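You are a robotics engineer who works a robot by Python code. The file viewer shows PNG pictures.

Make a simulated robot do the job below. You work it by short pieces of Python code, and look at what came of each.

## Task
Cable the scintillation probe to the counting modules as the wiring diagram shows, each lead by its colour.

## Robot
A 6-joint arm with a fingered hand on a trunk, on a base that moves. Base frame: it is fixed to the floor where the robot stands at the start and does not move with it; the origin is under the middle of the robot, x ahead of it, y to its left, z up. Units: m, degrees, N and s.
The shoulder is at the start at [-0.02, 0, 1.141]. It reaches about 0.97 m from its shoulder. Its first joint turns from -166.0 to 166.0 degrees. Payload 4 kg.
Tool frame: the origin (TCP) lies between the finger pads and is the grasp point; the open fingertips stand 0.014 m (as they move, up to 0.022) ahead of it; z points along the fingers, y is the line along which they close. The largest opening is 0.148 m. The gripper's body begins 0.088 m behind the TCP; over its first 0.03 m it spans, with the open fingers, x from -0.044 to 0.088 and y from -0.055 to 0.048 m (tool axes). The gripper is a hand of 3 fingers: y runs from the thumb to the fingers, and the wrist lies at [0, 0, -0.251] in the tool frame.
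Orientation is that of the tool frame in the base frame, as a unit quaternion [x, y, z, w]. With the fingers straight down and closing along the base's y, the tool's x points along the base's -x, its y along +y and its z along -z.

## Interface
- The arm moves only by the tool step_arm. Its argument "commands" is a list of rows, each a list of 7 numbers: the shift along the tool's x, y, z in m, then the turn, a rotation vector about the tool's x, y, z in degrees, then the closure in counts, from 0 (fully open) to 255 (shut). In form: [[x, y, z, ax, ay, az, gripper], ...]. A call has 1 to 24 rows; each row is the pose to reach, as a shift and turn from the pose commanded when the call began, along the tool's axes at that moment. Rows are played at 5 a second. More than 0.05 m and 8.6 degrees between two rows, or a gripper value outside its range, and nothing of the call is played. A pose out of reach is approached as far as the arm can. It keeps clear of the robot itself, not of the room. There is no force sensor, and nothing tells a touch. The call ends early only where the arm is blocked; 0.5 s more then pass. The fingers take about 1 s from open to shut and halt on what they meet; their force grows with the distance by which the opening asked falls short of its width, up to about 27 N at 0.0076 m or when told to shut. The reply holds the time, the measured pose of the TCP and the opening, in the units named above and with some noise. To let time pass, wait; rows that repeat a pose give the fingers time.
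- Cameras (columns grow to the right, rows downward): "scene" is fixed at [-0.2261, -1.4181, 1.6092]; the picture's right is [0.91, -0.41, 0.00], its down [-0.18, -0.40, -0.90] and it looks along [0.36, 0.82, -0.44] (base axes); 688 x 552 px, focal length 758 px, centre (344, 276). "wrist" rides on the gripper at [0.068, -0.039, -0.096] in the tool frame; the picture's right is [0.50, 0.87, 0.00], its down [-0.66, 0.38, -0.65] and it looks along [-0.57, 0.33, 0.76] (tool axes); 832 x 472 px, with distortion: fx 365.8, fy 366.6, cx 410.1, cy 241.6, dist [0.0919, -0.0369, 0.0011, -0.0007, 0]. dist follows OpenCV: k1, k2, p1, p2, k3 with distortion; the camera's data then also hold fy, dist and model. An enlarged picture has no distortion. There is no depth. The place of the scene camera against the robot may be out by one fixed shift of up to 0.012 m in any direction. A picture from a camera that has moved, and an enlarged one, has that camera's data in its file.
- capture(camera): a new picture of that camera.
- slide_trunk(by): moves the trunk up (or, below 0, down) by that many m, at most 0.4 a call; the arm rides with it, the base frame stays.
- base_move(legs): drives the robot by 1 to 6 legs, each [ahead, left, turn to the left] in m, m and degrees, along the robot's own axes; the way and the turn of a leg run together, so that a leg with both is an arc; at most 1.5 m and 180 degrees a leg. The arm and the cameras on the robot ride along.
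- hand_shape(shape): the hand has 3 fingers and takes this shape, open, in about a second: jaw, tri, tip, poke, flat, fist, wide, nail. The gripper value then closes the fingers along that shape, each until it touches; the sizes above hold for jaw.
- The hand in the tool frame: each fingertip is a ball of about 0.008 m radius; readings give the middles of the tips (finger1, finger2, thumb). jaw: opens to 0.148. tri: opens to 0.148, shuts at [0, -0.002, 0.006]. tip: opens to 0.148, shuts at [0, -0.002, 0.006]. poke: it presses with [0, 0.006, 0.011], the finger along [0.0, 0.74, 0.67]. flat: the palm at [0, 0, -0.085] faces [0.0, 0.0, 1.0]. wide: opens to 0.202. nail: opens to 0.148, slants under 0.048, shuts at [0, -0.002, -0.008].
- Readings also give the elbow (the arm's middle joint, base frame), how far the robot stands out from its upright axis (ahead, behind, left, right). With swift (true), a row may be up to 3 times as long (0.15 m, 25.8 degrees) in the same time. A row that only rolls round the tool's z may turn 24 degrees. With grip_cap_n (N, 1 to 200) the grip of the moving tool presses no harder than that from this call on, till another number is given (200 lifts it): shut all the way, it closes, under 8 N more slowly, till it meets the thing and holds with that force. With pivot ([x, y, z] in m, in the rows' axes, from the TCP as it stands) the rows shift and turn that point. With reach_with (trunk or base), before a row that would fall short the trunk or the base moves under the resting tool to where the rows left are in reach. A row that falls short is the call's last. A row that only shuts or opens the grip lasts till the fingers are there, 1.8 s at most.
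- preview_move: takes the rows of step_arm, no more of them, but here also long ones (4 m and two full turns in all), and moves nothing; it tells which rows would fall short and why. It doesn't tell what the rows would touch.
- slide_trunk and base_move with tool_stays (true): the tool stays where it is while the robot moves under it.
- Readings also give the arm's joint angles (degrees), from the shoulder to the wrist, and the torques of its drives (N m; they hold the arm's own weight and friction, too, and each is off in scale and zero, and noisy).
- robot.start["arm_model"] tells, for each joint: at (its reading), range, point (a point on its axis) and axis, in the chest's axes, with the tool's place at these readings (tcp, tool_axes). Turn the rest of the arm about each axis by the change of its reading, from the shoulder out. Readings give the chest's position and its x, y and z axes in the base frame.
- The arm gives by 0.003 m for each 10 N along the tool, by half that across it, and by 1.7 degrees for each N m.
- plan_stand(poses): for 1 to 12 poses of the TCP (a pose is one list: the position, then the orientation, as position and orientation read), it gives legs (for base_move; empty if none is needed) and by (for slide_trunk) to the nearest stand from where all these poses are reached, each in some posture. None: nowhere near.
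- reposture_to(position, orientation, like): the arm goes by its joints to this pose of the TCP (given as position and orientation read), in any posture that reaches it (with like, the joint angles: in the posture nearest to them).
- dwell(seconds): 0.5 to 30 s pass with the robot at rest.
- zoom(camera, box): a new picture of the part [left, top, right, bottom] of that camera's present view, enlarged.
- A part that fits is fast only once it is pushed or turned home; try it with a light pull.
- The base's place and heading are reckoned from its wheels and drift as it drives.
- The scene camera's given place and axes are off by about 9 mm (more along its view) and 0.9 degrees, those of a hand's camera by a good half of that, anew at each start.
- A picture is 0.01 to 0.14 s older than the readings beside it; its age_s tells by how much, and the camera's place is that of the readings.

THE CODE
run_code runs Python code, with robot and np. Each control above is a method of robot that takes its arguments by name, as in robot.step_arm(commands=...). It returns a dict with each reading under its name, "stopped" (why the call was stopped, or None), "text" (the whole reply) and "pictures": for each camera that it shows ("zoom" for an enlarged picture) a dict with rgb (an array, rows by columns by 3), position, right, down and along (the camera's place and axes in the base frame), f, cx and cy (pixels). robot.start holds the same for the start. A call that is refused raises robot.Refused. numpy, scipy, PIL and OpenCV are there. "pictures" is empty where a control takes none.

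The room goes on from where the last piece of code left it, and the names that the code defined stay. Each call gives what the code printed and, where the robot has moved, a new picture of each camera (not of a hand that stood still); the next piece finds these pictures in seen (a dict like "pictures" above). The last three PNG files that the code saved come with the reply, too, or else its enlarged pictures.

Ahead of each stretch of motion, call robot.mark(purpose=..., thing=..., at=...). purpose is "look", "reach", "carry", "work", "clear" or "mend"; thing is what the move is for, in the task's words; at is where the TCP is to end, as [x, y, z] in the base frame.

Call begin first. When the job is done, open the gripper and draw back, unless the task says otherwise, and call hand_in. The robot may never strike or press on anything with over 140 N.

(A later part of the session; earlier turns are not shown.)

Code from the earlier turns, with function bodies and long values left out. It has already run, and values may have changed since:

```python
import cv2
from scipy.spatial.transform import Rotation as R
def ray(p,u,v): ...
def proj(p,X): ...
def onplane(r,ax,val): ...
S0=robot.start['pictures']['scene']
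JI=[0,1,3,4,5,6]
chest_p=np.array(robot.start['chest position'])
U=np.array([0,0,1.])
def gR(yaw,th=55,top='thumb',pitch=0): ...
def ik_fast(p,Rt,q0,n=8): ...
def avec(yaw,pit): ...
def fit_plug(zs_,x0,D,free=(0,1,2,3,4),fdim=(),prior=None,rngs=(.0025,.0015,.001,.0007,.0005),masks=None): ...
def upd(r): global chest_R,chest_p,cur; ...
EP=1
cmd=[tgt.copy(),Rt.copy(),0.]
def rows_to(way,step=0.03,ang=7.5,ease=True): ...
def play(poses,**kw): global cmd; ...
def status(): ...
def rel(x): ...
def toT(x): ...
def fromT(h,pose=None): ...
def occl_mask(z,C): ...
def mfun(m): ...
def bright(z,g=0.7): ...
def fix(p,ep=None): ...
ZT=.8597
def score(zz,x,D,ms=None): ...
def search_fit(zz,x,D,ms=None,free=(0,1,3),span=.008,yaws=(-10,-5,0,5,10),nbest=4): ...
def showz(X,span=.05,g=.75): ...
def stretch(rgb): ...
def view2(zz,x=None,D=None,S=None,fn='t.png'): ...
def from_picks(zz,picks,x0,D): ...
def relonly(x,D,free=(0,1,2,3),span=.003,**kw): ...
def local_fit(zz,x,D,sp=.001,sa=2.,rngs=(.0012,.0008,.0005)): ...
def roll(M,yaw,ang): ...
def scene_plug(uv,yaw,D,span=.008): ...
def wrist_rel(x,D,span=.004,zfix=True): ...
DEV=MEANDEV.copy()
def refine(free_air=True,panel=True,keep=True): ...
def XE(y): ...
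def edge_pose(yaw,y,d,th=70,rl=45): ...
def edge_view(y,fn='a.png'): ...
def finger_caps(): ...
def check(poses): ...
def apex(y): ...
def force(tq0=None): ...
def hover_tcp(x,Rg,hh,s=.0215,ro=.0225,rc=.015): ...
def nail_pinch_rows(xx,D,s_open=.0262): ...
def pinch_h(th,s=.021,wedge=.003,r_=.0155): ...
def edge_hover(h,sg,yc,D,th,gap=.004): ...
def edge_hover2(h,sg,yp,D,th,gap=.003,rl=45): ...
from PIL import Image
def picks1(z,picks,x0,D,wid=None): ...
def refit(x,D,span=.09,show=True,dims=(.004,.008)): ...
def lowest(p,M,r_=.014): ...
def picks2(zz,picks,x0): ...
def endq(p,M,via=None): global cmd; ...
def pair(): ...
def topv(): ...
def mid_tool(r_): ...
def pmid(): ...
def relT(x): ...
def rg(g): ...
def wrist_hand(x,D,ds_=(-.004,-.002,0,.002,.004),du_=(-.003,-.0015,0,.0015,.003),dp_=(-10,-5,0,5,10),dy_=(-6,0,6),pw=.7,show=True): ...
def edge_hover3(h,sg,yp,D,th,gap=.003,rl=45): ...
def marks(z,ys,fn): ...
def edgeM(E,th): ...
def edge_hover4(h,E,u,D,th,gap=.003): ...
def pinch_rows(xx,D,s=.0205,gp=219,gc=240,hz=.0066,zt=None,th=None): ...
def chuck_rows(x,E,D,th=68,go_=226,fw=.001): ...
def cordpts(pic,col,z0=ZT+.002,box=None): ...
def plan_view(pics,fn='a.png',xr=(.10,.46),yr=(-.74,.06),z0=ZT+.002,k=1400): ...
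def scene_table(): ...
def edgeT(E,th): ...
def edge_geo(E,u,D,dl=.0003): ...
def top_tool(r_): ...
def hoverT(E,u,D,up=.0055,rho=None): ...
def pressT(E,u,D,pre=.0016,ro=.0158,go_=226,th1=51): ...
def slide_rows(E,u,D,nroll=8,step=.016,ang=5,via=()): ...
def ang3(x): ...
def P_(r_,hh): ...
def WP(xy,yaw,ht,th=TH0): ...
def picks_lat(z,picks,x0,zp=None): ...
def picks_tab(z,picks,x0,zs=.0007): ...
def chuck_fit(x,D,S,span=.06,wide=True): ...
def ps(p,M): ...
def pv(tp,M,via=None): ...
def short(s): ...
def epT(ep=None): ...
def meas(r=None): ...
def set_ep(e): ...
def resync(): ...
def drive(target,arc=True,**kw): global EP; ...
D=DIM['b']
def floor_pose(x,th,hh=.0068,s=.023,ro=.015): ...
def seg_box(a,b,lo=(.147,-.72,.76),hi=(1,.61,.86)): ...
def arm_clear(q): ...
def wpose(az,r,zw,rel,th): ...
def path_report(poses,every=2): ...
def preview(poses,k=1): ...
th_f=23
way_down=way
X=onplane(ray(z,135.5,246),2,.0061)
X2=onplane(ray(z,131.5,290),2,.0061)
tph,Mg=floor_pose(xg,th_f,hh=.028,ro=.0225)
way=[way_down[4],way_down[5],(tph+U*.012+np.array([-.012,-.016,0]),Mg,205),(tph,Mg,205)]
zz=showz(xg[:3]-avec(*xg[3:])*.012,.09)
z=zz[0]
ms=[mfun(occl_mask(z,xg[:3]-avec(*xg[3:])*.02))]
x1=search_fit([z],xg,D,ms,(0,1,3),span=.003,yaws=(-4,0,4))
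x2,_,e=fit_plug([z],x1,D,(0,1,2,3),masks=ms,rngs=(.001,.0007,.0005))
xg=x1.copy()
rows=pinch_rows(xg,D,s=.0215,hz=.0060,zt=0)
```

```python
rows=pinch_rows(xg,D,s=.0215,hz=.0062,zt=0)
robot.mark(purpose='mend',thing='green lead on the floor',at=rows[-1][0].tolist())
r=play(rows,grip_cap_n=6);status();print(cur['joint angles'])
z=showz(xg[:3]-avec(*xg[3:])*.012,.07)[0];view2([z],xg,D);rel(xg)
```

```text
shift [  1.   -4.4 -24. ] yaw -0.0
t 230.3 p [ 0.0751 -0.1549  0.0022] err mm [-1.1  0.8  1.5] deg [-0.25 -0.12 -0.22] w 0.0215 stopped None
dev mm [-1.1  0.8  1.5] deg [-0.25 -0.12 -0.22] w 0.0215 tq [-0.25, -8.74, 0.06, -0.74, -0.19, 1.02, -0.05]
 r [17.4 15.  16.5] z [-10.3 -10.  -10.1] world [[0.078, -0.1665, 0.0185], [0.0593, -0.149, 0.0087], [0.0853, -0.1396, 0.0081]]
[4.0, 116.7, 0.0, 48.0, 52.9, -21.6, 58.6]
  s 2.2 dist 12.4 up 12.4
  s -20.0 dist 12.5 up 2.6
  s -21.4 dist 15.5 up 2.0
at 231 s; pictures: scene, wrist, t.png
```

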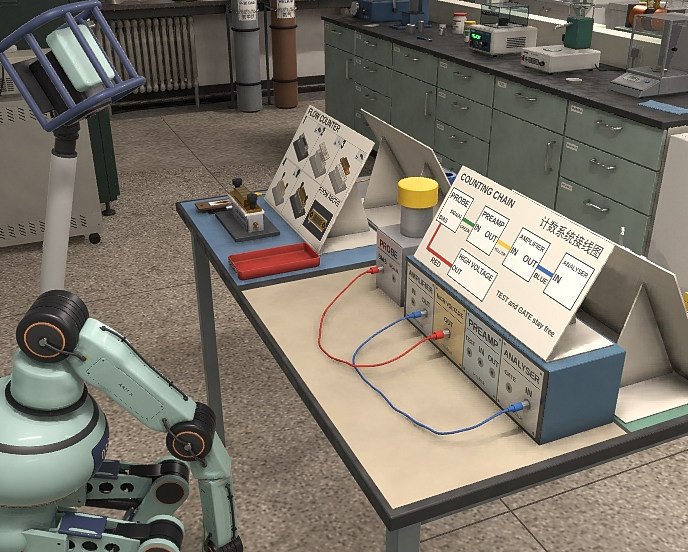

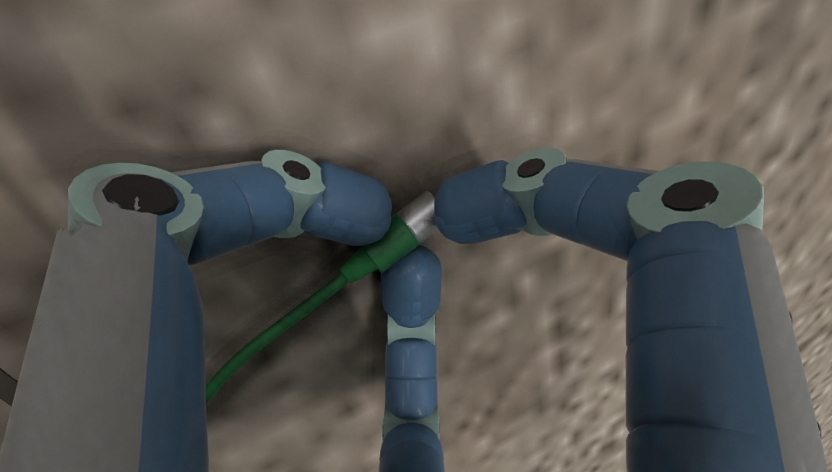

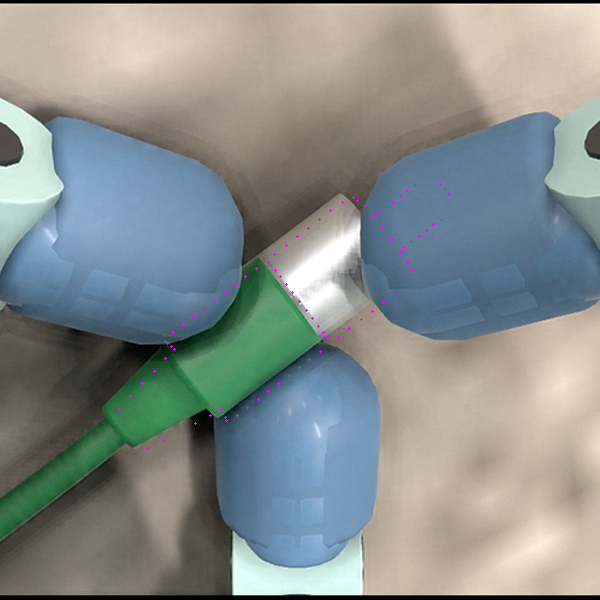

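```python
def fit_w(x,D,span=.07,wide=True,fn='t.png'):
    z=showz(x[:3]-avec(*x[3:])*.014,span)[0];ms=[mfun(occl_mask(z,x[:3]-avec(*x[3:])*.02))]
    xx,_,e=fit_plug([z],x,D,masks=ms,rngs=(.002,.0012,.0008,.0005),prior=lambda v:np.r_[(v[:3]-x[:3])/.002,(v[3:]-x[3:])/6])
    print('fit',xx,round(float(score([z],xx,D,ms)),3));relT(xx);view2([z],xx,D,fn=fn);return xx,z
xa,z=fit_w(xg-np.r_[avec(xg[3],0)*.0015,0,0],D,fn='b.png');h0=toT(xa)
p,M,g=cmd;rows=[(p+U*.006,M,g),(p+U*.014,M,g),(p+U*.022,M,g)]
robot.mark(purpose='mend',thing='green lead on the floor',at=rows[-1][0].tolist())
r=play(rows,grip_cap_n=6);status()
xb=wrist_hand(fromT(h0),D,dp_=(-20,-15,-10,-5,0,5));h1=toT(xb)
```

```text
fit [  0.0773  -0.1634   0.0055 -75.002   -2.2066] 0.232
   s 2.6 up 13.1 lat -1.0 | s -18.7 up 1.6 lat -13.8 | s -21.1 up 2.7 lat 13.8  theta 25.5 yaw 1.8
t 231.8 p [ 0.0745 -0.1536  0.0233] err mm [-1.7  2.   0.6] deg [-0.06 -0.03 -0.07] w 0.0159 stopped None
dev mm [-1.7  2.   0.6] deg [-0.06 -0.03 -0.07] w 0.0159 tq [1.03, -11.77, 0.06, -1.91, -0.06, -0.39, -0.08]
 r [12.6 13.9 14.3] z [-10.5 -10.1  -8.9] world [[0.0762, -0.1609, 0.0379], [0.0599, -0.1473, 0.0299], [0.0836, -0.1405, 0.0288]]
in hand [  0.0756  -0.159    0.0222 -77.0408  -2.7641] score 0.187
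   s 1.2 up 15.7 lat -2.0 | s -15.3 up 5.1 lat -13.5 | s -16.6 up 7.5 lat 11.0  theta 25.8 yaw 3.9
at 232 s; pictures: scene, wrist, b.png, a.png
```

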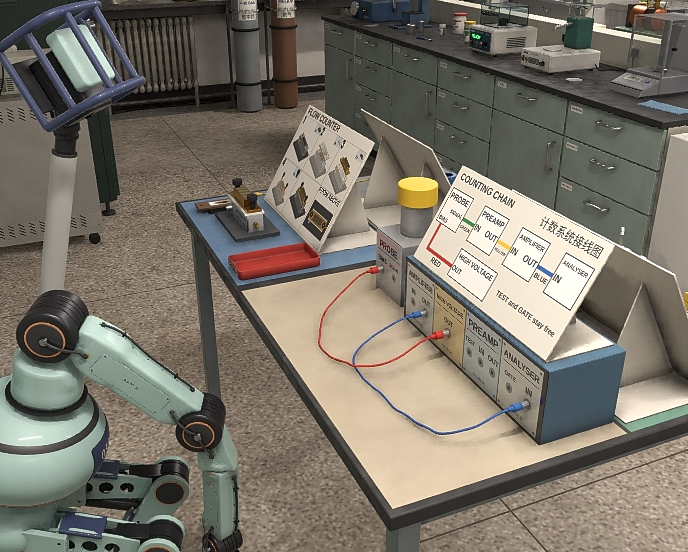

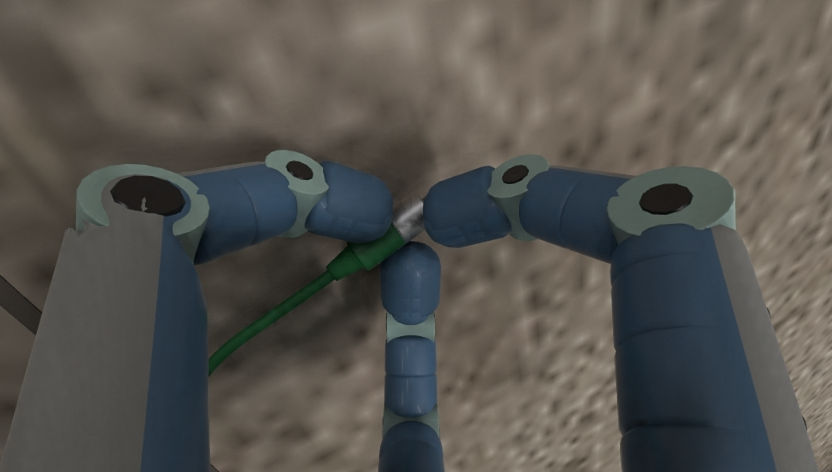

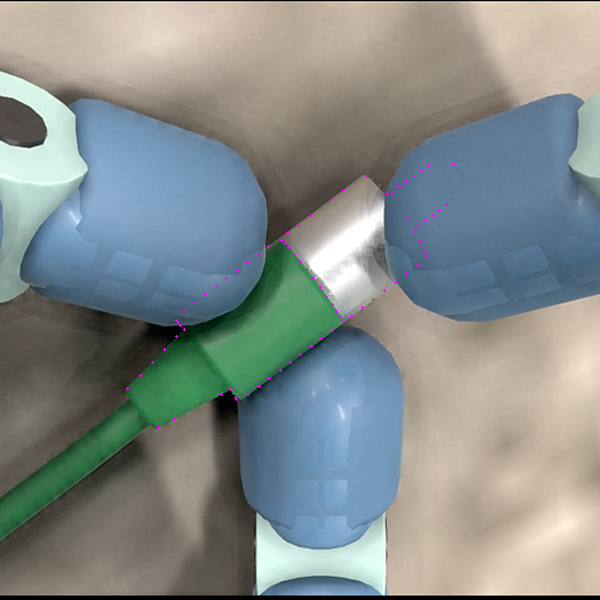

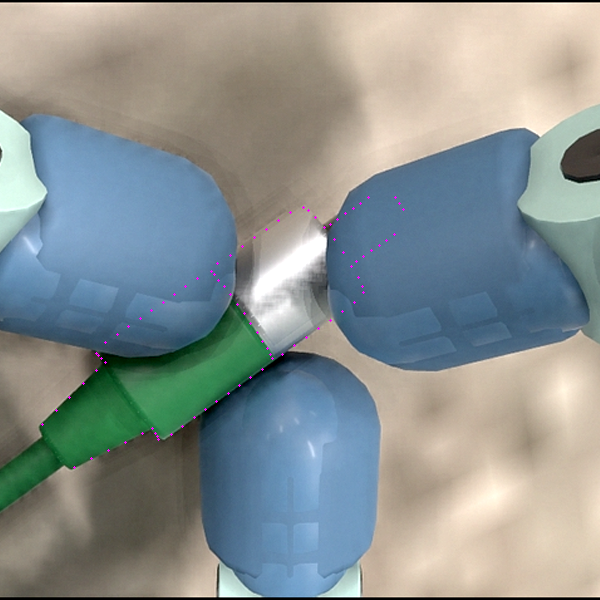

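```python
def hand_zoom():
    return robot.zoom(camera='wrist',box=[300,170,500,300])['pictures']['zoom']['rgb']
def sep():
    f=np.array(cur['fingertips']);i,j,k=pair();return round(np.linalg.norm(f[i]-f[j])*1e3,2)
hz0=hand_zoom();print(sep())
p,M,g=cmd;rows=[(p+U*.008,M,g),(p+U*.016+np.array([-.003,-.004,0]),M,g)]
r=play(rows,grip_cap_n=3);status();hz1=hand_zoom();print(sep())
Image.fromarray(np.vstack([bright({'rgb':hz0})['rgb'],bright({'rgb':hz1})['rgb']])).save('t.png')
```

```text
24.66
t 232.6 p [ 0.0716 -0.1577  0.0373] err mm [-1.6  2.  -1.4] deg [-0.07 -0.03 -0.19] w 0.0144 stopped None
dev mm [-1.6  2.  -1.4] deg [-0.07 -0.03 -0.19] w 0.0144 tq [0.87, -12.16, -0.01, -1.67, -0.04, -0.45, -0.11]
 r [12.6 14.4 14.3] z [-8.4 -8.7 -8.9] world [[0.0735, -0.1658, 0.05], [0.0566, -0.1519, 0.0425], [0.0807, -0.1446, 0.0428]]
25.09
at 233 s; pictures: scene, wrist, t.png
```

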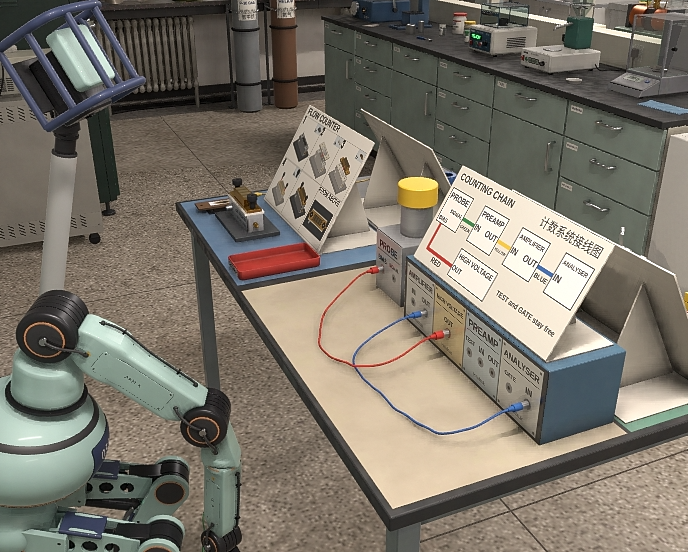

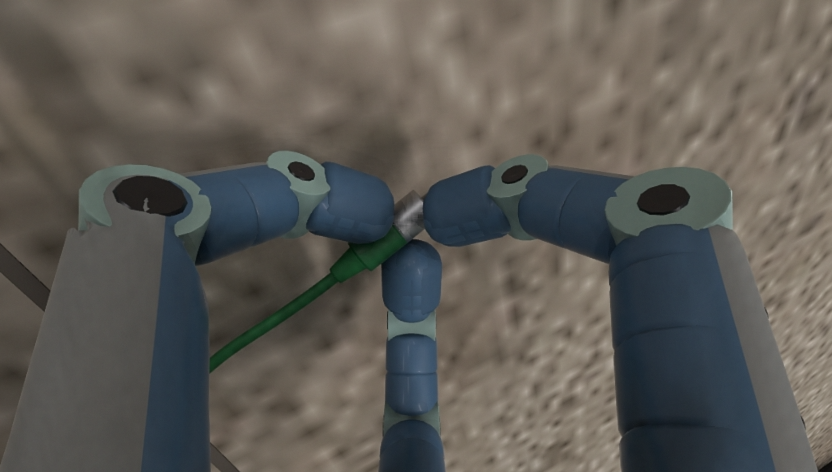

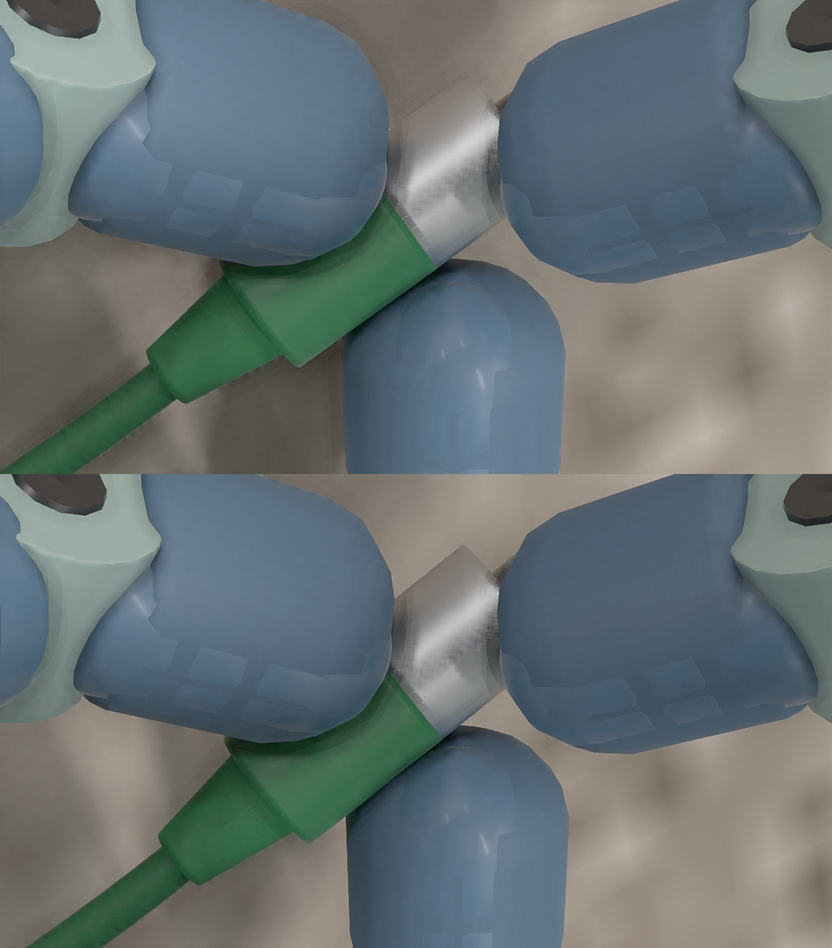

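```python
r=robot.dwell(seconds=1.0);upd(r);status();hz2=hand_zoom();print(sep(),cur['clock'])
a,b=bright({'rgb':hz1})['rgb'],bright({'rgb':hz2})['rgb']
Image.fromarray(np.vstack([b,np.clip(128+3*(b.astype(int)-a),0,255).astype(np.uint8)])).save('t.png')
def shift_of(a,b,box):
    l,t,r_,bt=box;A=cv2.cvtColor(a,cv2.COLOR_RGB2GRAY).astype(np.float32);B=cv2.cvtColor(b,cv2.COLOR_RGB2GRAY).astype(np.float32)
    m=cv2.matchTemplate(B[max(0,t-20):bt+20,max(0,l-20):r_+20],A[t:bt,l:r_],cv2.TM_CCOEFF_NORMED);i,j=np.unravel_index(m.argmax(),m.shape);return j-min(l,20),i-min(t,20),round(float(m.max()),2)
for nm,box in dict(f2=(20,20,170,130),f1=(720,20,810,130),rear=(150,270,320,420),collar=(400,170,480,270),th=(400,250,580,400)).items():print(nm,shift_of(hz1,hz2,box))
```

```text
dev mm [-1.7  1.9 -1.5] deg [-0.09  0.02 -0.22] w 0.0144 tq [1.04, -12.3, 0.0, -1.18, -0.09, -0.5, -0.05]
 r [12.6 14.4 14.3] z [-8.4 -8.7 -8.9] world [[0.0734, -0.1659, 0.0498], [0.0565, -0.1519, 0.0424], [0.0806, -0.1447, 0.0426]]
25.09 233.6
f2 (np.int64(0), np.int64(0), 1.0)
f1 (np.int64(0), np.int64(2), 0.99)
rear (np.int64(0), np.int64(0), 0.99)
collar (np.int64(0), np.int64(0), 0.97)
th (np.int64(-1), np.int64(0), 0.99)
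at 234 s; pictures: scene, wrist, t.png
```

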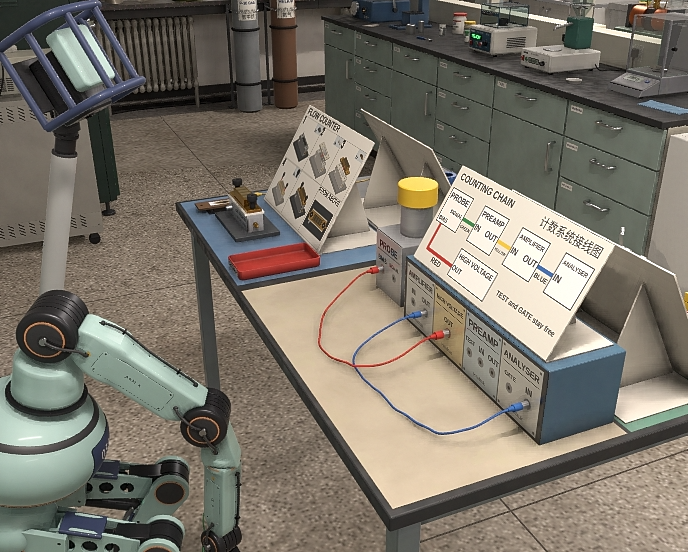

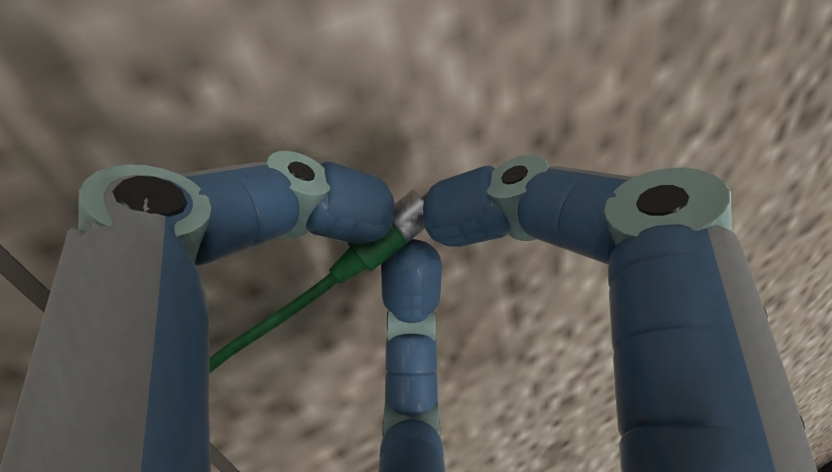

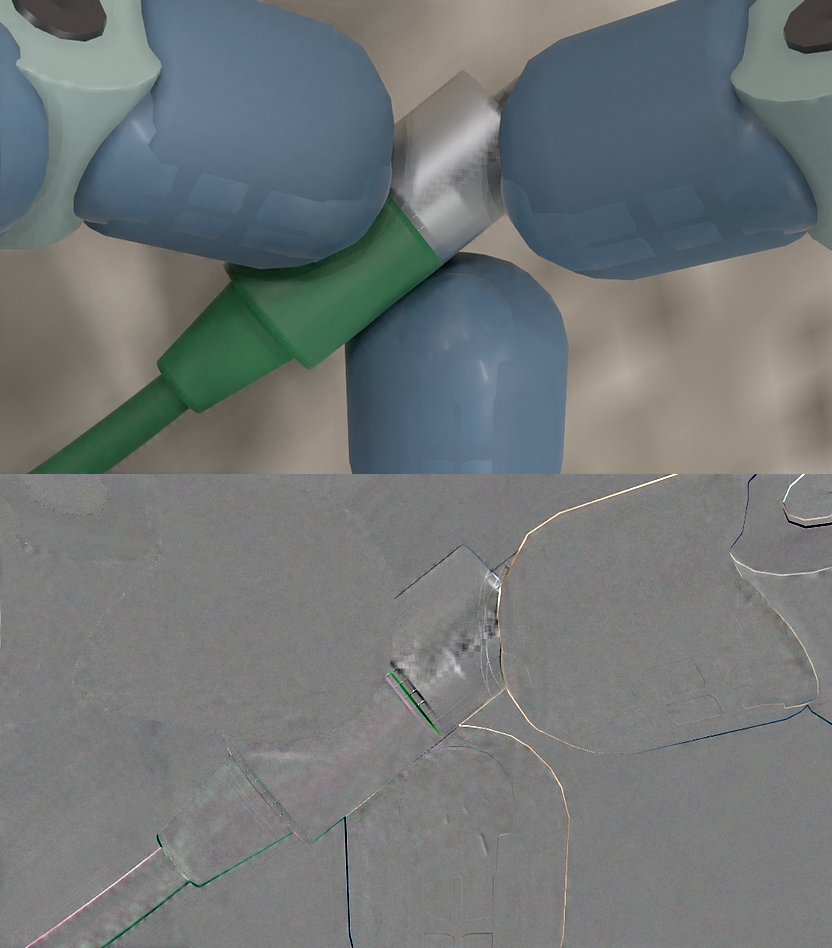

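```python
g=cmd[2]
Mh=gR(-90.2,29,'f1');ph=np.array([XE(-.30)+.012,-.30,ZT+.022])-Mh@mid_tool(.0143)-DEV
way=[wpose(-35,.345,.325,-48,23)+(g,),wpose(-47,.36,.41,-45,23)+(g,),wpose(-51,.39,.58,-52,25)+(g,),wpose(-48,.41,.80,-62,27)+(g,),wpose(-43,.425,1.02,-64,28)+(g,),wpose(-37,.45,1.12,-62,28)+(g,),(ph,Mh,g)]
rows=rows_to(way,step=.047,ang=8);print(len(rows));path_report(rows,1);preview(rows,2)
```

```text
25
0 [ 0.052 -0.185  0.059] [  8. 105.  68.  37. -27.  75.] 0.0 {'up': 102, 'elb': 77, 'fore': 107, 'wr': 424, 'hand': 434, 'fing': 567}
1 [ 0.032 -0.209  0.081] [ 12. 101.  74.  33. -28.  80.] 0.0 {'up': 85, 'elb': 60, 'fore': 90, 'wr': 406, 'hand': 416, 'fing': 546}
2 [ 0.013 -0.233  0.106] [ 16.  98.  80.  30. -29.  83.] 0.0 {'up': 71, 'elb': 46, 'fore': 76, 'wr': 387, 'hand': 397, 'fing': 523}
3 [-0.007 -0.257  0.133] [ 20.  94.  86.  26. -30.  86.] 0.0 {'up': 63, 'elb': 38, 'fore': 68, 'wr': 367, 'hand': 377, 'fing': 500}
4 [-0.025 -0.279  0.163] [ 24.  89.  91.  24. -30.  88.] 0.0 {'up': 60, 'elb': 35, 'fore': 65, 'wr': 344, 'hand': 354, 'fing': 474}
5 [-0.034 -0.295  0.196] [ 26.  84.  96.  24. -30.  88.] 0.0 {'up': 59, 'elb': 34, 'fore': 64, 'wr': 316, 'hand': 326, 'fing': 443}
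6 [-0.041 -0.309  0.236] [ 28.  78. 102.  24. -30.  89.] 0.0 {'up': 61, 'elb': 36, 'fore': 66, 'wr': 284, 'hand': 294, 'fing': 407}
7 [-0.047 -0.322  0.279] [ 30.  72. 107.  25. -29.  88.] 0.0 {'up': 65, 'elb': 40, 'fore': 70, 'wr': 248, 'hand': 258, 'fing': 368}
8 [-0.05  -0.33   0.324] [ 32.  65. 113.  28. -28.  87.] 0.0 {'up': 73, 'elb': 48, 'fore': 77, 'wr': 212, 'hand': 222, 'fing': 327}
9 [-0.051 -0.334  0.369] [ 32.  58. 117.  31. -26.  85.] 0.0 {'up': 95, 'elb': 70, 'fore': 86, 'wr': 177, 'hand': 187, 'fing': 287}
10 [-0.049 -0.335  0.415] [ 33.  51. 122.  36. -24.  81.] 0.0 {'up': 127, 'elb': 102, 'fore': 94, 'wr': 145, 'hand': 155, 'fing': 246}
11 [-0.046 -0.337  0.462] [ 33.  44. 125.  44. -21.  73.] 0.0 {'up': 166, 'elb': 141, 'fore': 100, 'wr': 117, 'hand': 127, 'fing': 204}
12 [-0.043 -0.338  0.509] [ 33.  36. 127.  58. -18.  61.] 0.0 {'up': 204, 'elb': 182, 'fore': 101, 'wr': 97, 'hand': 107, 'fing': 164}
13 [-0.039 -0.338  0.555] [ 33.  29. 129.  78. -16.  40.] 0.0 {'up': 234, 'elb': 221, 'fore': 93, 'wr': 88, 'hand': 98, 'fing': 127}
14 [-0.034 -0.338  0.601] [ 33.  22. 129. 101. -16.  17.] 0.0 {'up': 257, 'elb': 258, 'fore': 87, 'wr': 82, 'hand': 92, 'fing': 96}
15 [-0.029 -0.337  0.647] [ 33.  15. 129. 121. -18.  -5.] 0.0 {'up': 275, 'elb': 292, 'fore': 83, 'wr': 78, 'hand': 88, 'fing': 79}
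16 [-0.021 -0.335  0.692] [ 33.   9. 128. 136. -23. -21.] 0.0 {'up': 287, 'elb': 320, 'fore': 87, 'wr': 82, 'hand': 88, 'fing': 71}
17 [-0.013 -0.333  0.736] [ 33.   3. 126. 145. -29. -32.] 0.0 {'up': 296, 'elb': 342, 'fore': 102, 'wr': 97, 'hand': 87, 'fing': 62}
18 [-0.002 -0.33   0.776] [ 32.  -1. 123. 151. -35. -38.] 0.0 {'up': 302, 'elb': 358, 'fore': 124, 'wr': 119, 'hand': 84, 'fing': 59}
19 [ 0.01  -0.327  0.816] [ 31.  -4. 119. 154. -40. -44.] 0.0 {'up': 306, 'elb': 370, 'fore': 150, 'wr': 145, 'hand': 80, 'fing': 71}
20 [ 0.029 -0.321  0.86 ] [ 30.  -7. 114. 157. -47. -49.] 0.0 {'up': 309, 'elb': 380, 'fore': 184, 'wr': 179, 'hand': 84, 'fing': 57}
21 [ 0.054 -0.315  0.892] [ 27.  -7. 109. 158. -52. -52.] 0.0 {'up': 310, 'elb': 383, 'fore': 208, 'wr': 203, 'hand': 90, 'fing': 56}
22 [ 0.082 -0.313  0.898] [ 24.  -6. 106. 158. -53. -52.] 0.0 {'up': 308, 'elb': 376, 'fore': 209, 'wr': 204, 'hand': 81, 'fing': 39}
23 [ 0.118 -0.312  0.894] [ 21.  -3. 102. 157. -53. -52.] 0.0 {'up': 303, 'elb': 363, 'fore': 200, 'wr': 195, 'hand': 66, 'fing': 16}
24 [ 0.16  -0.311  0.878] [ 17.   2.  99. 155. -52. -51.] 0.0 {'up': 295, 'elb': 341, 'fore': 182, 'wr': 177, 'hand': 46, 'fing': -1}
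worst {'up': 59, 'elb': 34, 'fore': 64, 'wr': 78, 'hand': 46, 'fing': -1}
13 every row is in reach
fingertips at the last pose, as now bent (base frame): [[0.157, -0.319, 0.892], [0.146, -0.301, 0.882], [0.171, -0.301, 0.882]]
at 234 s; pictures: scene, wrist
```

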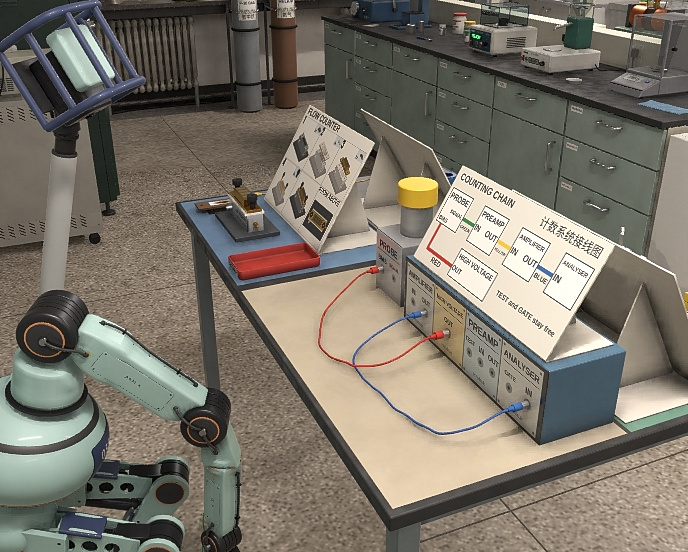

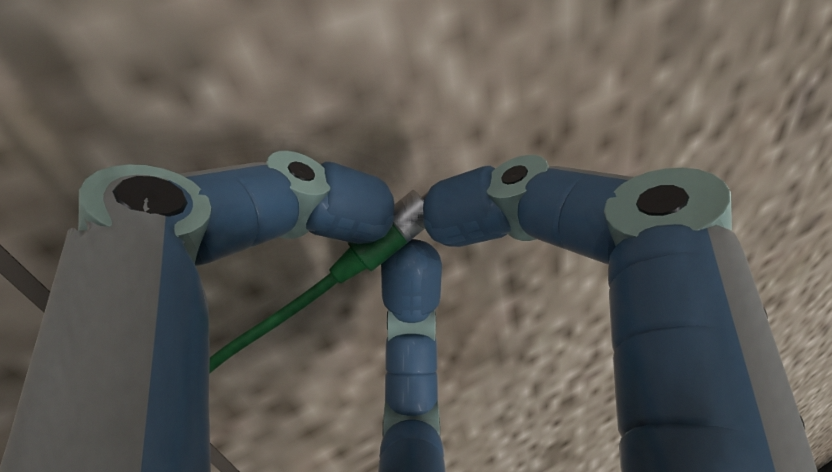

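```python
ph=np.array([XE(-.30)+.010,-.30,ZT+.028])-Mh@mid_tool(.0143)-DEV
way=[wpose(-35,.345,.325,-48,23)+(g,),wpose(-47,.36,.41,-45,23)+(g,),wpose(-51,.39,.58,-54,25)+(g,),wpose(-48,.41,.80,-65,27)+(g,),wpose(-43,.425,1.02,-67,28)+(g,),wpose(-37,.45,1.12,-64,28.5)+(g,),(ph,Mh,g)]
rows=rows_to(way,step=.040,ang=7);print(len(rows));Q=check(rows)
robot.mark(purpose='mend',thing='green lead: lift from the floor to the table',at=ph.tolist())
if len(rows)>24:
    r=play(rows[:len(rows)-22],grip_cap_n=3);print(sep());r=play(rows[len(rows)-22:],grip_cap_n=3)
else:r=play(rows,grip_cap_n=3)
status();print(sep());hz3=hand_zoom()
Image.fromarray(np.vstack([bright({'rgb':hz2})['rgb'],bright({'rgb':hz3})['rgb']])).save('t.png')
```

```text
30
end q [ 18.   1.  98. 155. -53. -51.] margin [131.  12.  18.   7.  61.  83.] min|j6| 16.0 max step 19.0
t 235.9 p [-0.0429 -0.3031  0.2212] err mm [-2.8  1.6 -1.5] deg [-0.14 -0.04 -0.18] w 0.0143 stopped None
25.09
t 240.9 p [ 0.1548 -0.3107  0.8827] err mm [-3.6  0.5 -1.1] deg [ 0.05  0.26 -0.16] w 0.008 stopped None
dev mm [-3.6  0.5 -1.1] deg [ 0.05  0.26 -0.16] w 0.008 tq [2.04, -10.79, 0.07, -8.11, -0.34, 0.3, -0.08]
 r [11.6 12.3 12.6] z [-7.2 -8.  -8.3] world [[0.1547, -0.3174, 0.8946], [0.1445, -0.301, 0.8866], [0.1659, -0.3014, 0.887]]
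21.41
at 241 s; pictures: scene, wrist, t.png
```

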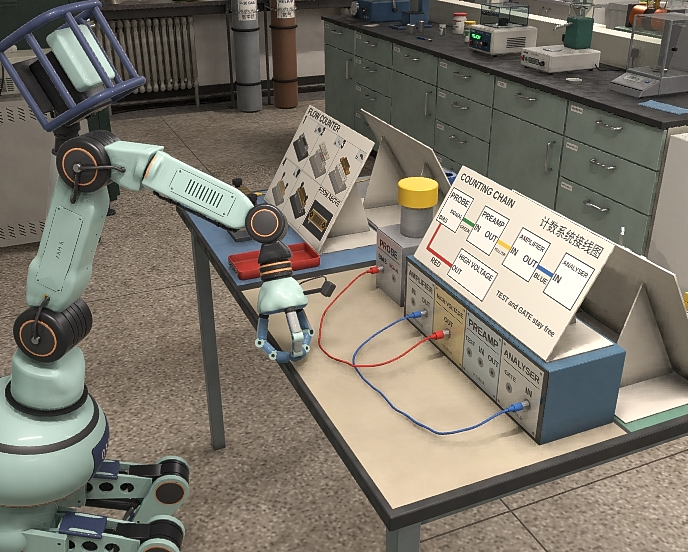

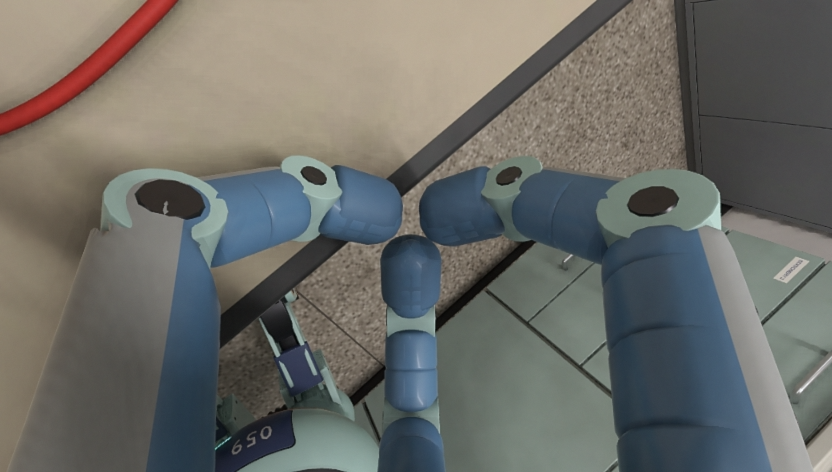

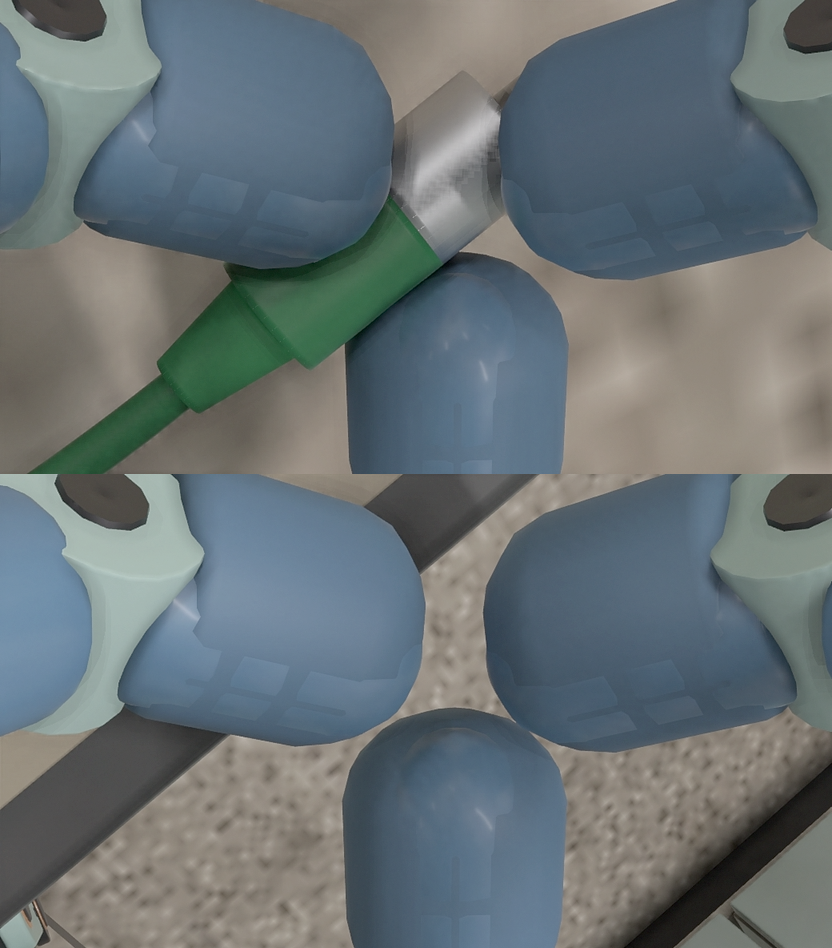

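```python
z1=robot.zoom(camera='scene',box=[100,380,330,552])['pictures']['zoom'];Image.fromarray(z1['rgb']).save('a.png')
z2=robot.zoom(camera='wrist',box=[200,230,560,472])['pictures']['zoom'];Image.fromarray(z2['rgb']).save('b.png')
z3=robot.zoom(camera='wrist',box=[380,0,740,240])['pictures']['zoom'];Image.fromarray(z3['rgb']).save('t.png')
wb=fix(robot.capture(camera='wrist')['pictures']['wrist'],EP)
for P in([0,-.33,0],[0,-.1,0],[0,.1,0],[.1,-.2,0],[-.1,-.3,0]):print(P,proj(wb,np.array(P,float)),proj(fix(S0),np.array(P,float)))
```

```text
[0, -0.33, 0] [[295.6712 135.2146]] [[243.7133 714.2208]]
[0, -0.1, 0] [[221.2089 194.132 ]] [[216.3832 633.4078]]
[0, 0.1, 0] [[151.3636 248.2474]] [[196.7154 575.2517]]
[0.1, -0.2, 0] [[220.6077 134.3084]] [[267.5129 651.394 ]]
[-0.1, -0.3, 0] [[312.989  173.4553]] [[196.4525 719.9033]]
at 241 s; pictures: a.png, b.png, t.png
```

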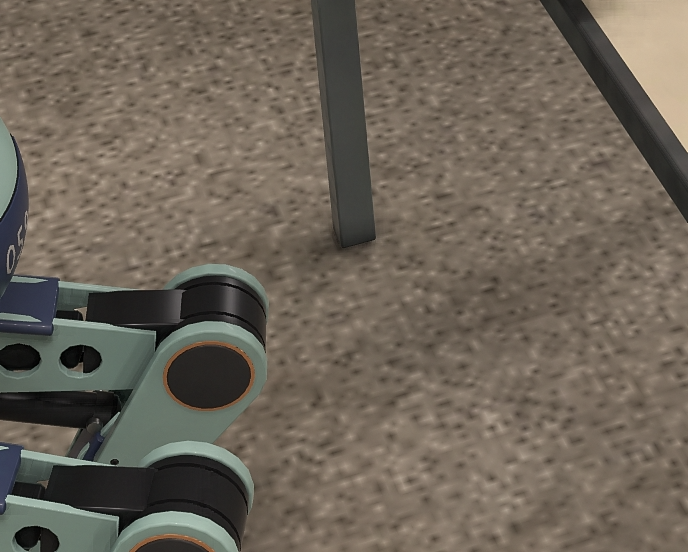

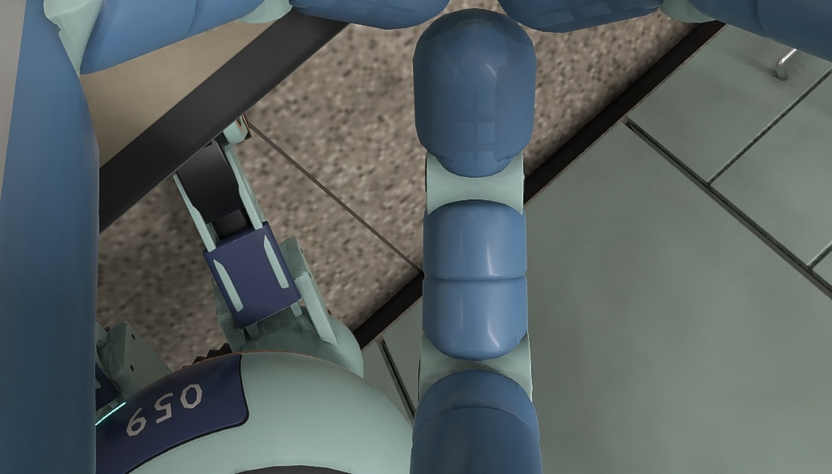

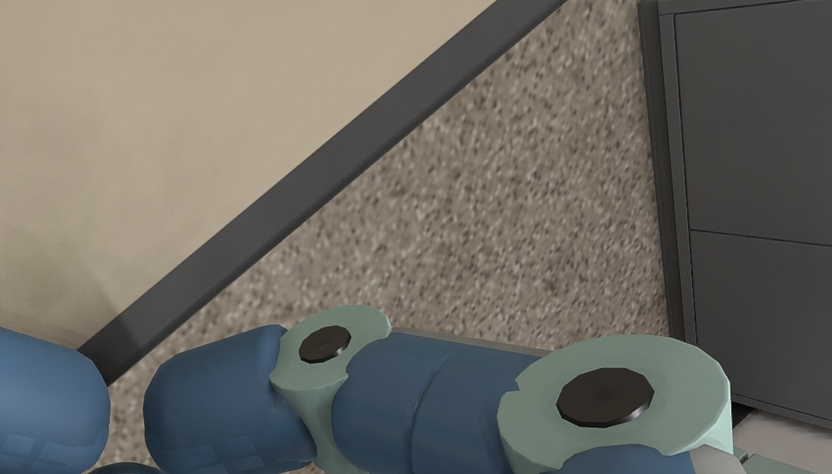

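```python
way=[wpose(-38,.44,1.12,-64,28)+(225,),wpose(-44,.42,1.03,-62,27)+(208,),wpose(-47,.41,.92,-60,26)+(205,)]
rows=rows_to(way,step=.045,ang=8);path_report(rows,1)
robot.mark(purpose='mend',thing='green lead on the floor',at=way[-1][0].tolist())
r=play(rows,grip_cap_n=6)
wb=fix(robot.capture(camera='wrist')['pictures']['wrist'],EP)
for P in([0,-.33,0],[0,-.1,0],[0,.1,0],[.1,-.2,0],[-.1,-.3,0]):print(P,proj(wb,np.array(P,float)))
z2=fix(robot.zoom(camera='wrist',box=[120,20,520,260])['pictures']['zoom'],EP);Image.fromarray(z2['rgb']).save('b.png')
```

```text
0 [ 0.119 -0.311  0.893] [ 21.  -3. 102. 156. -53. -52.] 0.0 {'up': 303, 'elb': 363, 'fore': 199, 'wr': 194, 'hand': 65, 'fing': 15}
1 [ 0.083 -0.312  0.898] [ 24.  -6. 106. 157. -53. -51.] 0.0 {'up': 308, 'elb': 376, 'fore': 207, 'wr': 202, 'hand': 80, 'fing': 38}
2 [ 0.052 -0.312  0.898] [ 27.  -8. 108. 158. -54. -51.] 0.0 {'up': 310, 'elb': 384, 'fore': 214, 'wr': 209, 'hand': 95, 'fing': 61}
3 [ 0.028 -0.316  0.882] [ 30.  -8. 112. 159. -50. -51.] 0.0 {'up': 311, 'elb': 386, 'fore': 205, 'wr': 200, 'hand': 98, 'fing': 68}
4 [ 0.009 -0.324  0.839] [ 32.  -6. 117. 158. -44. -49.] 0.0 {'up': 308, 'elb': 378, 'fore': 174, 'wr': 169, 'hand': 90, 'fing': 72}
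5 [-0.004 -0.328  0.798] [ 33.  -3. 121. 155. -37. -45.] 0.0 {'up': 305, 'elb': 368, 'fore': 146, 'wr': 141, 'hand': 91, 'fing': 73}
6 [-0.014 -0.33   0.763] [ 34.  -0. 125. 152. -32. -42.] 0.0 {'up': 301, 'elb': 357, 'fore': 126, 'wr': 121, 'hand': 95, 'fing': 66}
7 [-0.021 -0.331  0.728] [ 35.   3. 127. 148. -26. -36.] 0.0 {'up': 296, 'elb': 343, 'fore': 110, 'wr': 105, 'hand': 98, 'fing': 71}
8 [-0.025 -0.331  0.694] [ 34.   8. 129. 141. -22. -28.] 0.0 {'up': 290, 'elb': 325, 'fore': 97, 'wr': 92, 'hand': 96, 'fing': 75}
worst {'up': 290, 'elb': 325, 'fore': 97, 'wr': 92, 'hand': 65, 'fing': 15}
t 243.8 p [-0.0273 -0.3306  0.6952] err mm [-2.3  0.8  0.8] deg [-0.12  0.03  0.06] w 0.0276 stopped None
[0, -0.33, 0] [[248.3834  67.3551]]
[0, -0.1, 0] [[180.9322 172.2702]]
[0, 0.1, 0] [[123.9438 257.2425]]
[0.1, -0.2, 0] [[147.0325  89.5626]]
[-0.1, -0.3, 0] [[289.8507 117.948 ]]
at 244 s; pictures: scene, wrist, b.png
```

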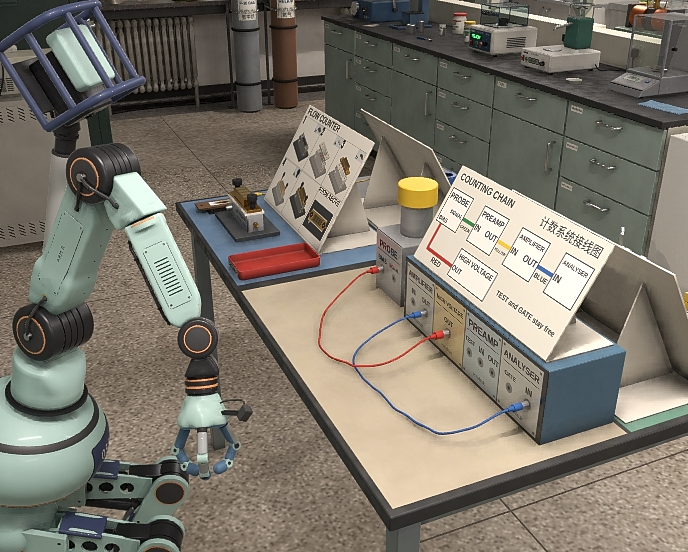

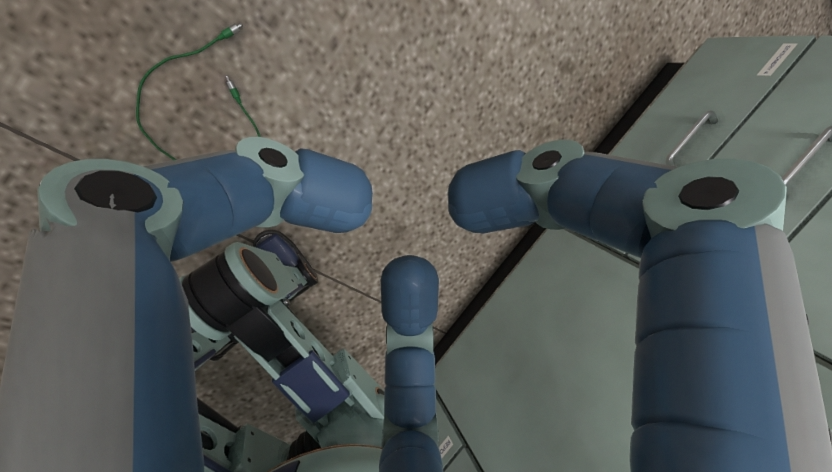

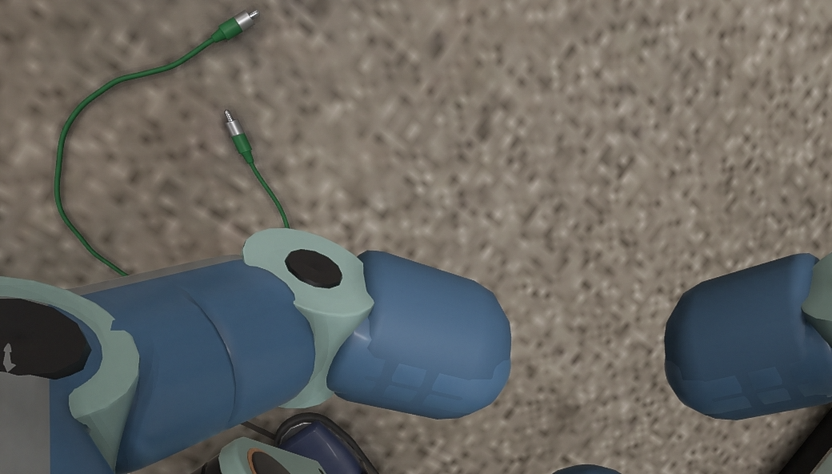

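```python
def zfloor(uvs,z,h=.0061):return np.array([onplane(ray(z,*uv),2,h) for uv in uvs])
A=zfloor([(258,12),(250,16),(212,38)],z2);B=zfloor([(226,110),(230,120),(251,166)],z2)
print(A,np.degrees(np.arctan2(*(A[0]-A[2])[1::-1])));print(B,np.degrees(np.arctan2(*(B[0]-B[2])[1::-1])))
print(zfloor([(170,66),(115,80),(68,122),(57,190),(85,248),(125,273),(287,226)],z2,.002))
print('wheel',zfloor([(300,420),(370,465)],z2,.05))
print(cur['robot x, y, heading'],chest_p)
```

```text
[[ 0.0395 -0.3804  0.0061]
 [ 0.0428 -0.3735  0.0061]
 [ 0.0572 -0.3389  0.0061]] -113.18399710217577
[[ 0.021  -0.2955  0.0061]
 [ 0.0144 -0.2903  0.0061]
 [-0.0188 -0.2666  0.0061]] -36.06010210783315
[[ 0.0719 -0.2984  0.002 ]
 [ 0.0986 -0.262   0.002 ]
 [ 0.1106 -0.2104  0.002 ]
 [ 0.0933 -0.1548  0.002 ]
 [ 0.0549 -0.1212  0.002 ]
 [ 0.0192 -0.1184  0.002 ]
 [-0.0722 -0.2373  0.002 ]]
wheel [[-0.175  -0.0825  0.05  ]
 [-0.2648 -0.0719  0.05  ]]
[-0.2237, 0.0531, -17.8] [-0.2613  0.0701  0.859 ]
at 244 s; pictures: none, as the robot has not moved
```

```python
xB=np.array([.0144,-.2903,.0061,-36,0]);xA=np.array([.0428,-.3735,.0061,-113,0])
def rel_to_now(p,M,base):
    b=cur['robot x, y, heading'];Q=R.from_euler('z',b[2]-base[2],degrees=True).as_matrix()
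    return Q@(p-np.r_[base[:2],0])+np.r_[b[:2],0],Q@M
tp,Mg=floor_pose(xB,23,hh=.0075,s=.019,ro=.0168);w=tp-Mg[:,2]*.251;print(tp,w)
for h in(-45,-50,-55,-60):
  for ah in(.26,.28,.30):
    for lf in(-.03,0):
        c=w[:2]-ah*avec(h,0)[:2]-lf*avec(h+90,0)[:2];p2,M2=rel_to_now(tp,Mg,np.r_[c,h])
        q,e=ik_fast(p2,M2,[0,110,0,48,-10,-20,100],40)
        print(h,ah,lf,np.round(c,3),np.round(q[JI],1),round(e,4),short(pv(p2,M2,[(p2+U*.3,M2)])) if h==-50 else '')
```

```text
[ 0.0086 -0.286   0.0031] [-0.0707 -0.2284  0.2341]
-45 0.26 -0.03 [-0.233 -0.023] [  4.8 116.2  54.1 -14.  -27.4  60.3] 0.0 
-45 0.26 0 [-0.255 -0.045] [  0.7 116.1  54.5  -8.5 -27.6  58.7] 0.0 
-45 0.28 -0.03 [-0.248 -0.009] [  4.6 116.5  50.3 -15.5 -24.   62.2] 0.0 
-45 0.28 0 [-0.269 -0.03 ] [  0.6 116.4  50.7  -9.6 -24.1  59.9] 0.0 
-45 0.3 -0.03 [-0.262  0.005] [  4.4 117.2  45.7 -17.9 -20.3  65.1] 0.0 
-45 0.3 0 [-0.283 -0.016] [  0.6 117.   46.2 -11.2 -20.3  61.7] 0.0 
-50 0.26 -0.03 [-0.215 -0.01 ] [  4.8 116.2  54.1 -18.2 -27.4  59.4] 0.0 ok  
-50 0.26 0 [-0.238 -0.029] [  0.7 116.1  54.5 -12.7 -27.5  57.8] 0.0 ok  
-50 0.28 -0.03 [-0.228  0.005] [  4.6 116.5  50.3 -20.3 -24.   62. ] 0.0 ok  
-50 0.28 0 [-0.251 -0.014] [  0.6 116.4  50.7 -14.3 -24.1  59.7] 0.0 ok  
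-50 0.3 -0.03 [-0.241  0.021] [  4.4 117.2  45.7 -23.5 -20.5  65.7] 0.0 ok  
-50 0.3 0 [-0.264  0.001] [  0.6 117.   46.2 -16.8 -20.4  62.4] 0.0 ok  
-55 0.26 -0.03 [-0.195  0.002] [  4.8 116.2  54.1 -22.4 -27.4  58.6] 0.0001 
-55 0.26 0 [-0.22  -0.015] [  0.7 116.1  54.5 -16.9 -27.4  57. ] 0.0 
-55 0.28 -0.03 [-0.207  0.018] [  4.6 116.5  50.3 -25.1 -24.1  61.8] 0.0 
-55 0.28 0 [-0.231  0.001] [  0.6 116.4  50.7 -19.1 -24.1  59.5] 0.0 
-55 0.3 -0.03 [-0.218  0.035] [  4.4 117.2  45.7 -29.1 -20.7  66.3] 0.0 
-55 0.3 0 [-0.243  0.017] [  0.6 117.   46.2 -22.4 -20.5  63. ] 0.0 
-60 0.26 -0.03 [-0.175  0.012] [  4.8 116.2  54.1 -26.7 -27.3  57.8] 0.0 
-60 0.26 0 [-0.201 -0.003] [  0.7 116.1  54.5 -21.1 -27.3  56.1] 0.0001 
-60 0.28 -0.03 [-0.185  0.029] [  4.6 116.5  50.3 -29.9 -24.2  61.5] 0.0001 
-60 0.28 0 [-0.211  0.014] [  0.6 116.4  50.7 -23.9 -24.   59.3] 0.0 
-60 0.3 -0.03 [-0.195  0.046] [  4.4 117.2  45.8 -34.5 -20.9  66.8] 0.0 
-60 0.3 0 [-0.221  0.031] [  0.6 117.   46.2 -28.  -20.6  63.6] 0.0
at 244 s; pictures: scene, wrist
```

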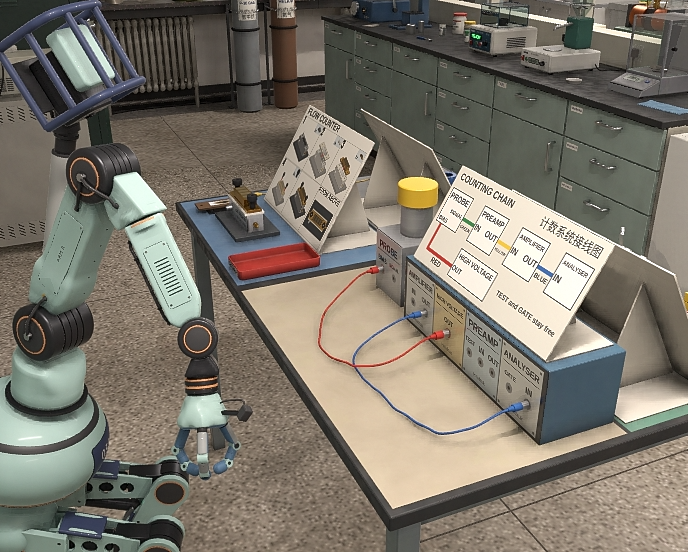

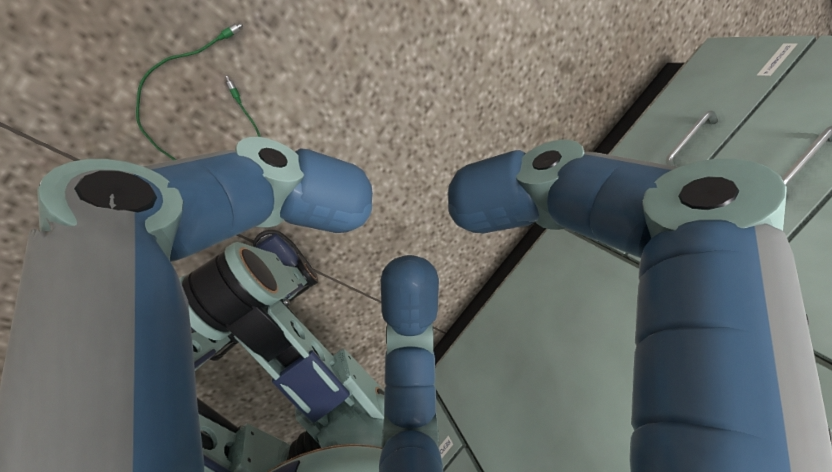

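```python
robot.mark(purpose='mend',thing='green lead on the floor',at=cmd[0].tolist())
r=drive((-.236,-.001,-52),tool_stays=True)
z2=fix(robot.zoom(camera='wrist',box=[120,20,520,260])['pictures']['zoom'],EP);Image.fromarray(z2['rgb']).save('b.png');print(proj(z2,xB[:3]),cur['chest position'])
```

```text
[[0.021178228431229934, -0.052178789923062845, -34.2]]
stopped None base [-0.2305, 0.0042, -51.0] tcp [-0.0216 -0.3304  0.6946] q [-8.4, 1.8, 0.0, 134.3, 122.8, -30.0, -6.6] t 249.1
[[237.9771 120.1019]] [-0.2593, 0.0355, 0.8574]
at 249 s; pictures: scene, wrist, b.png
```

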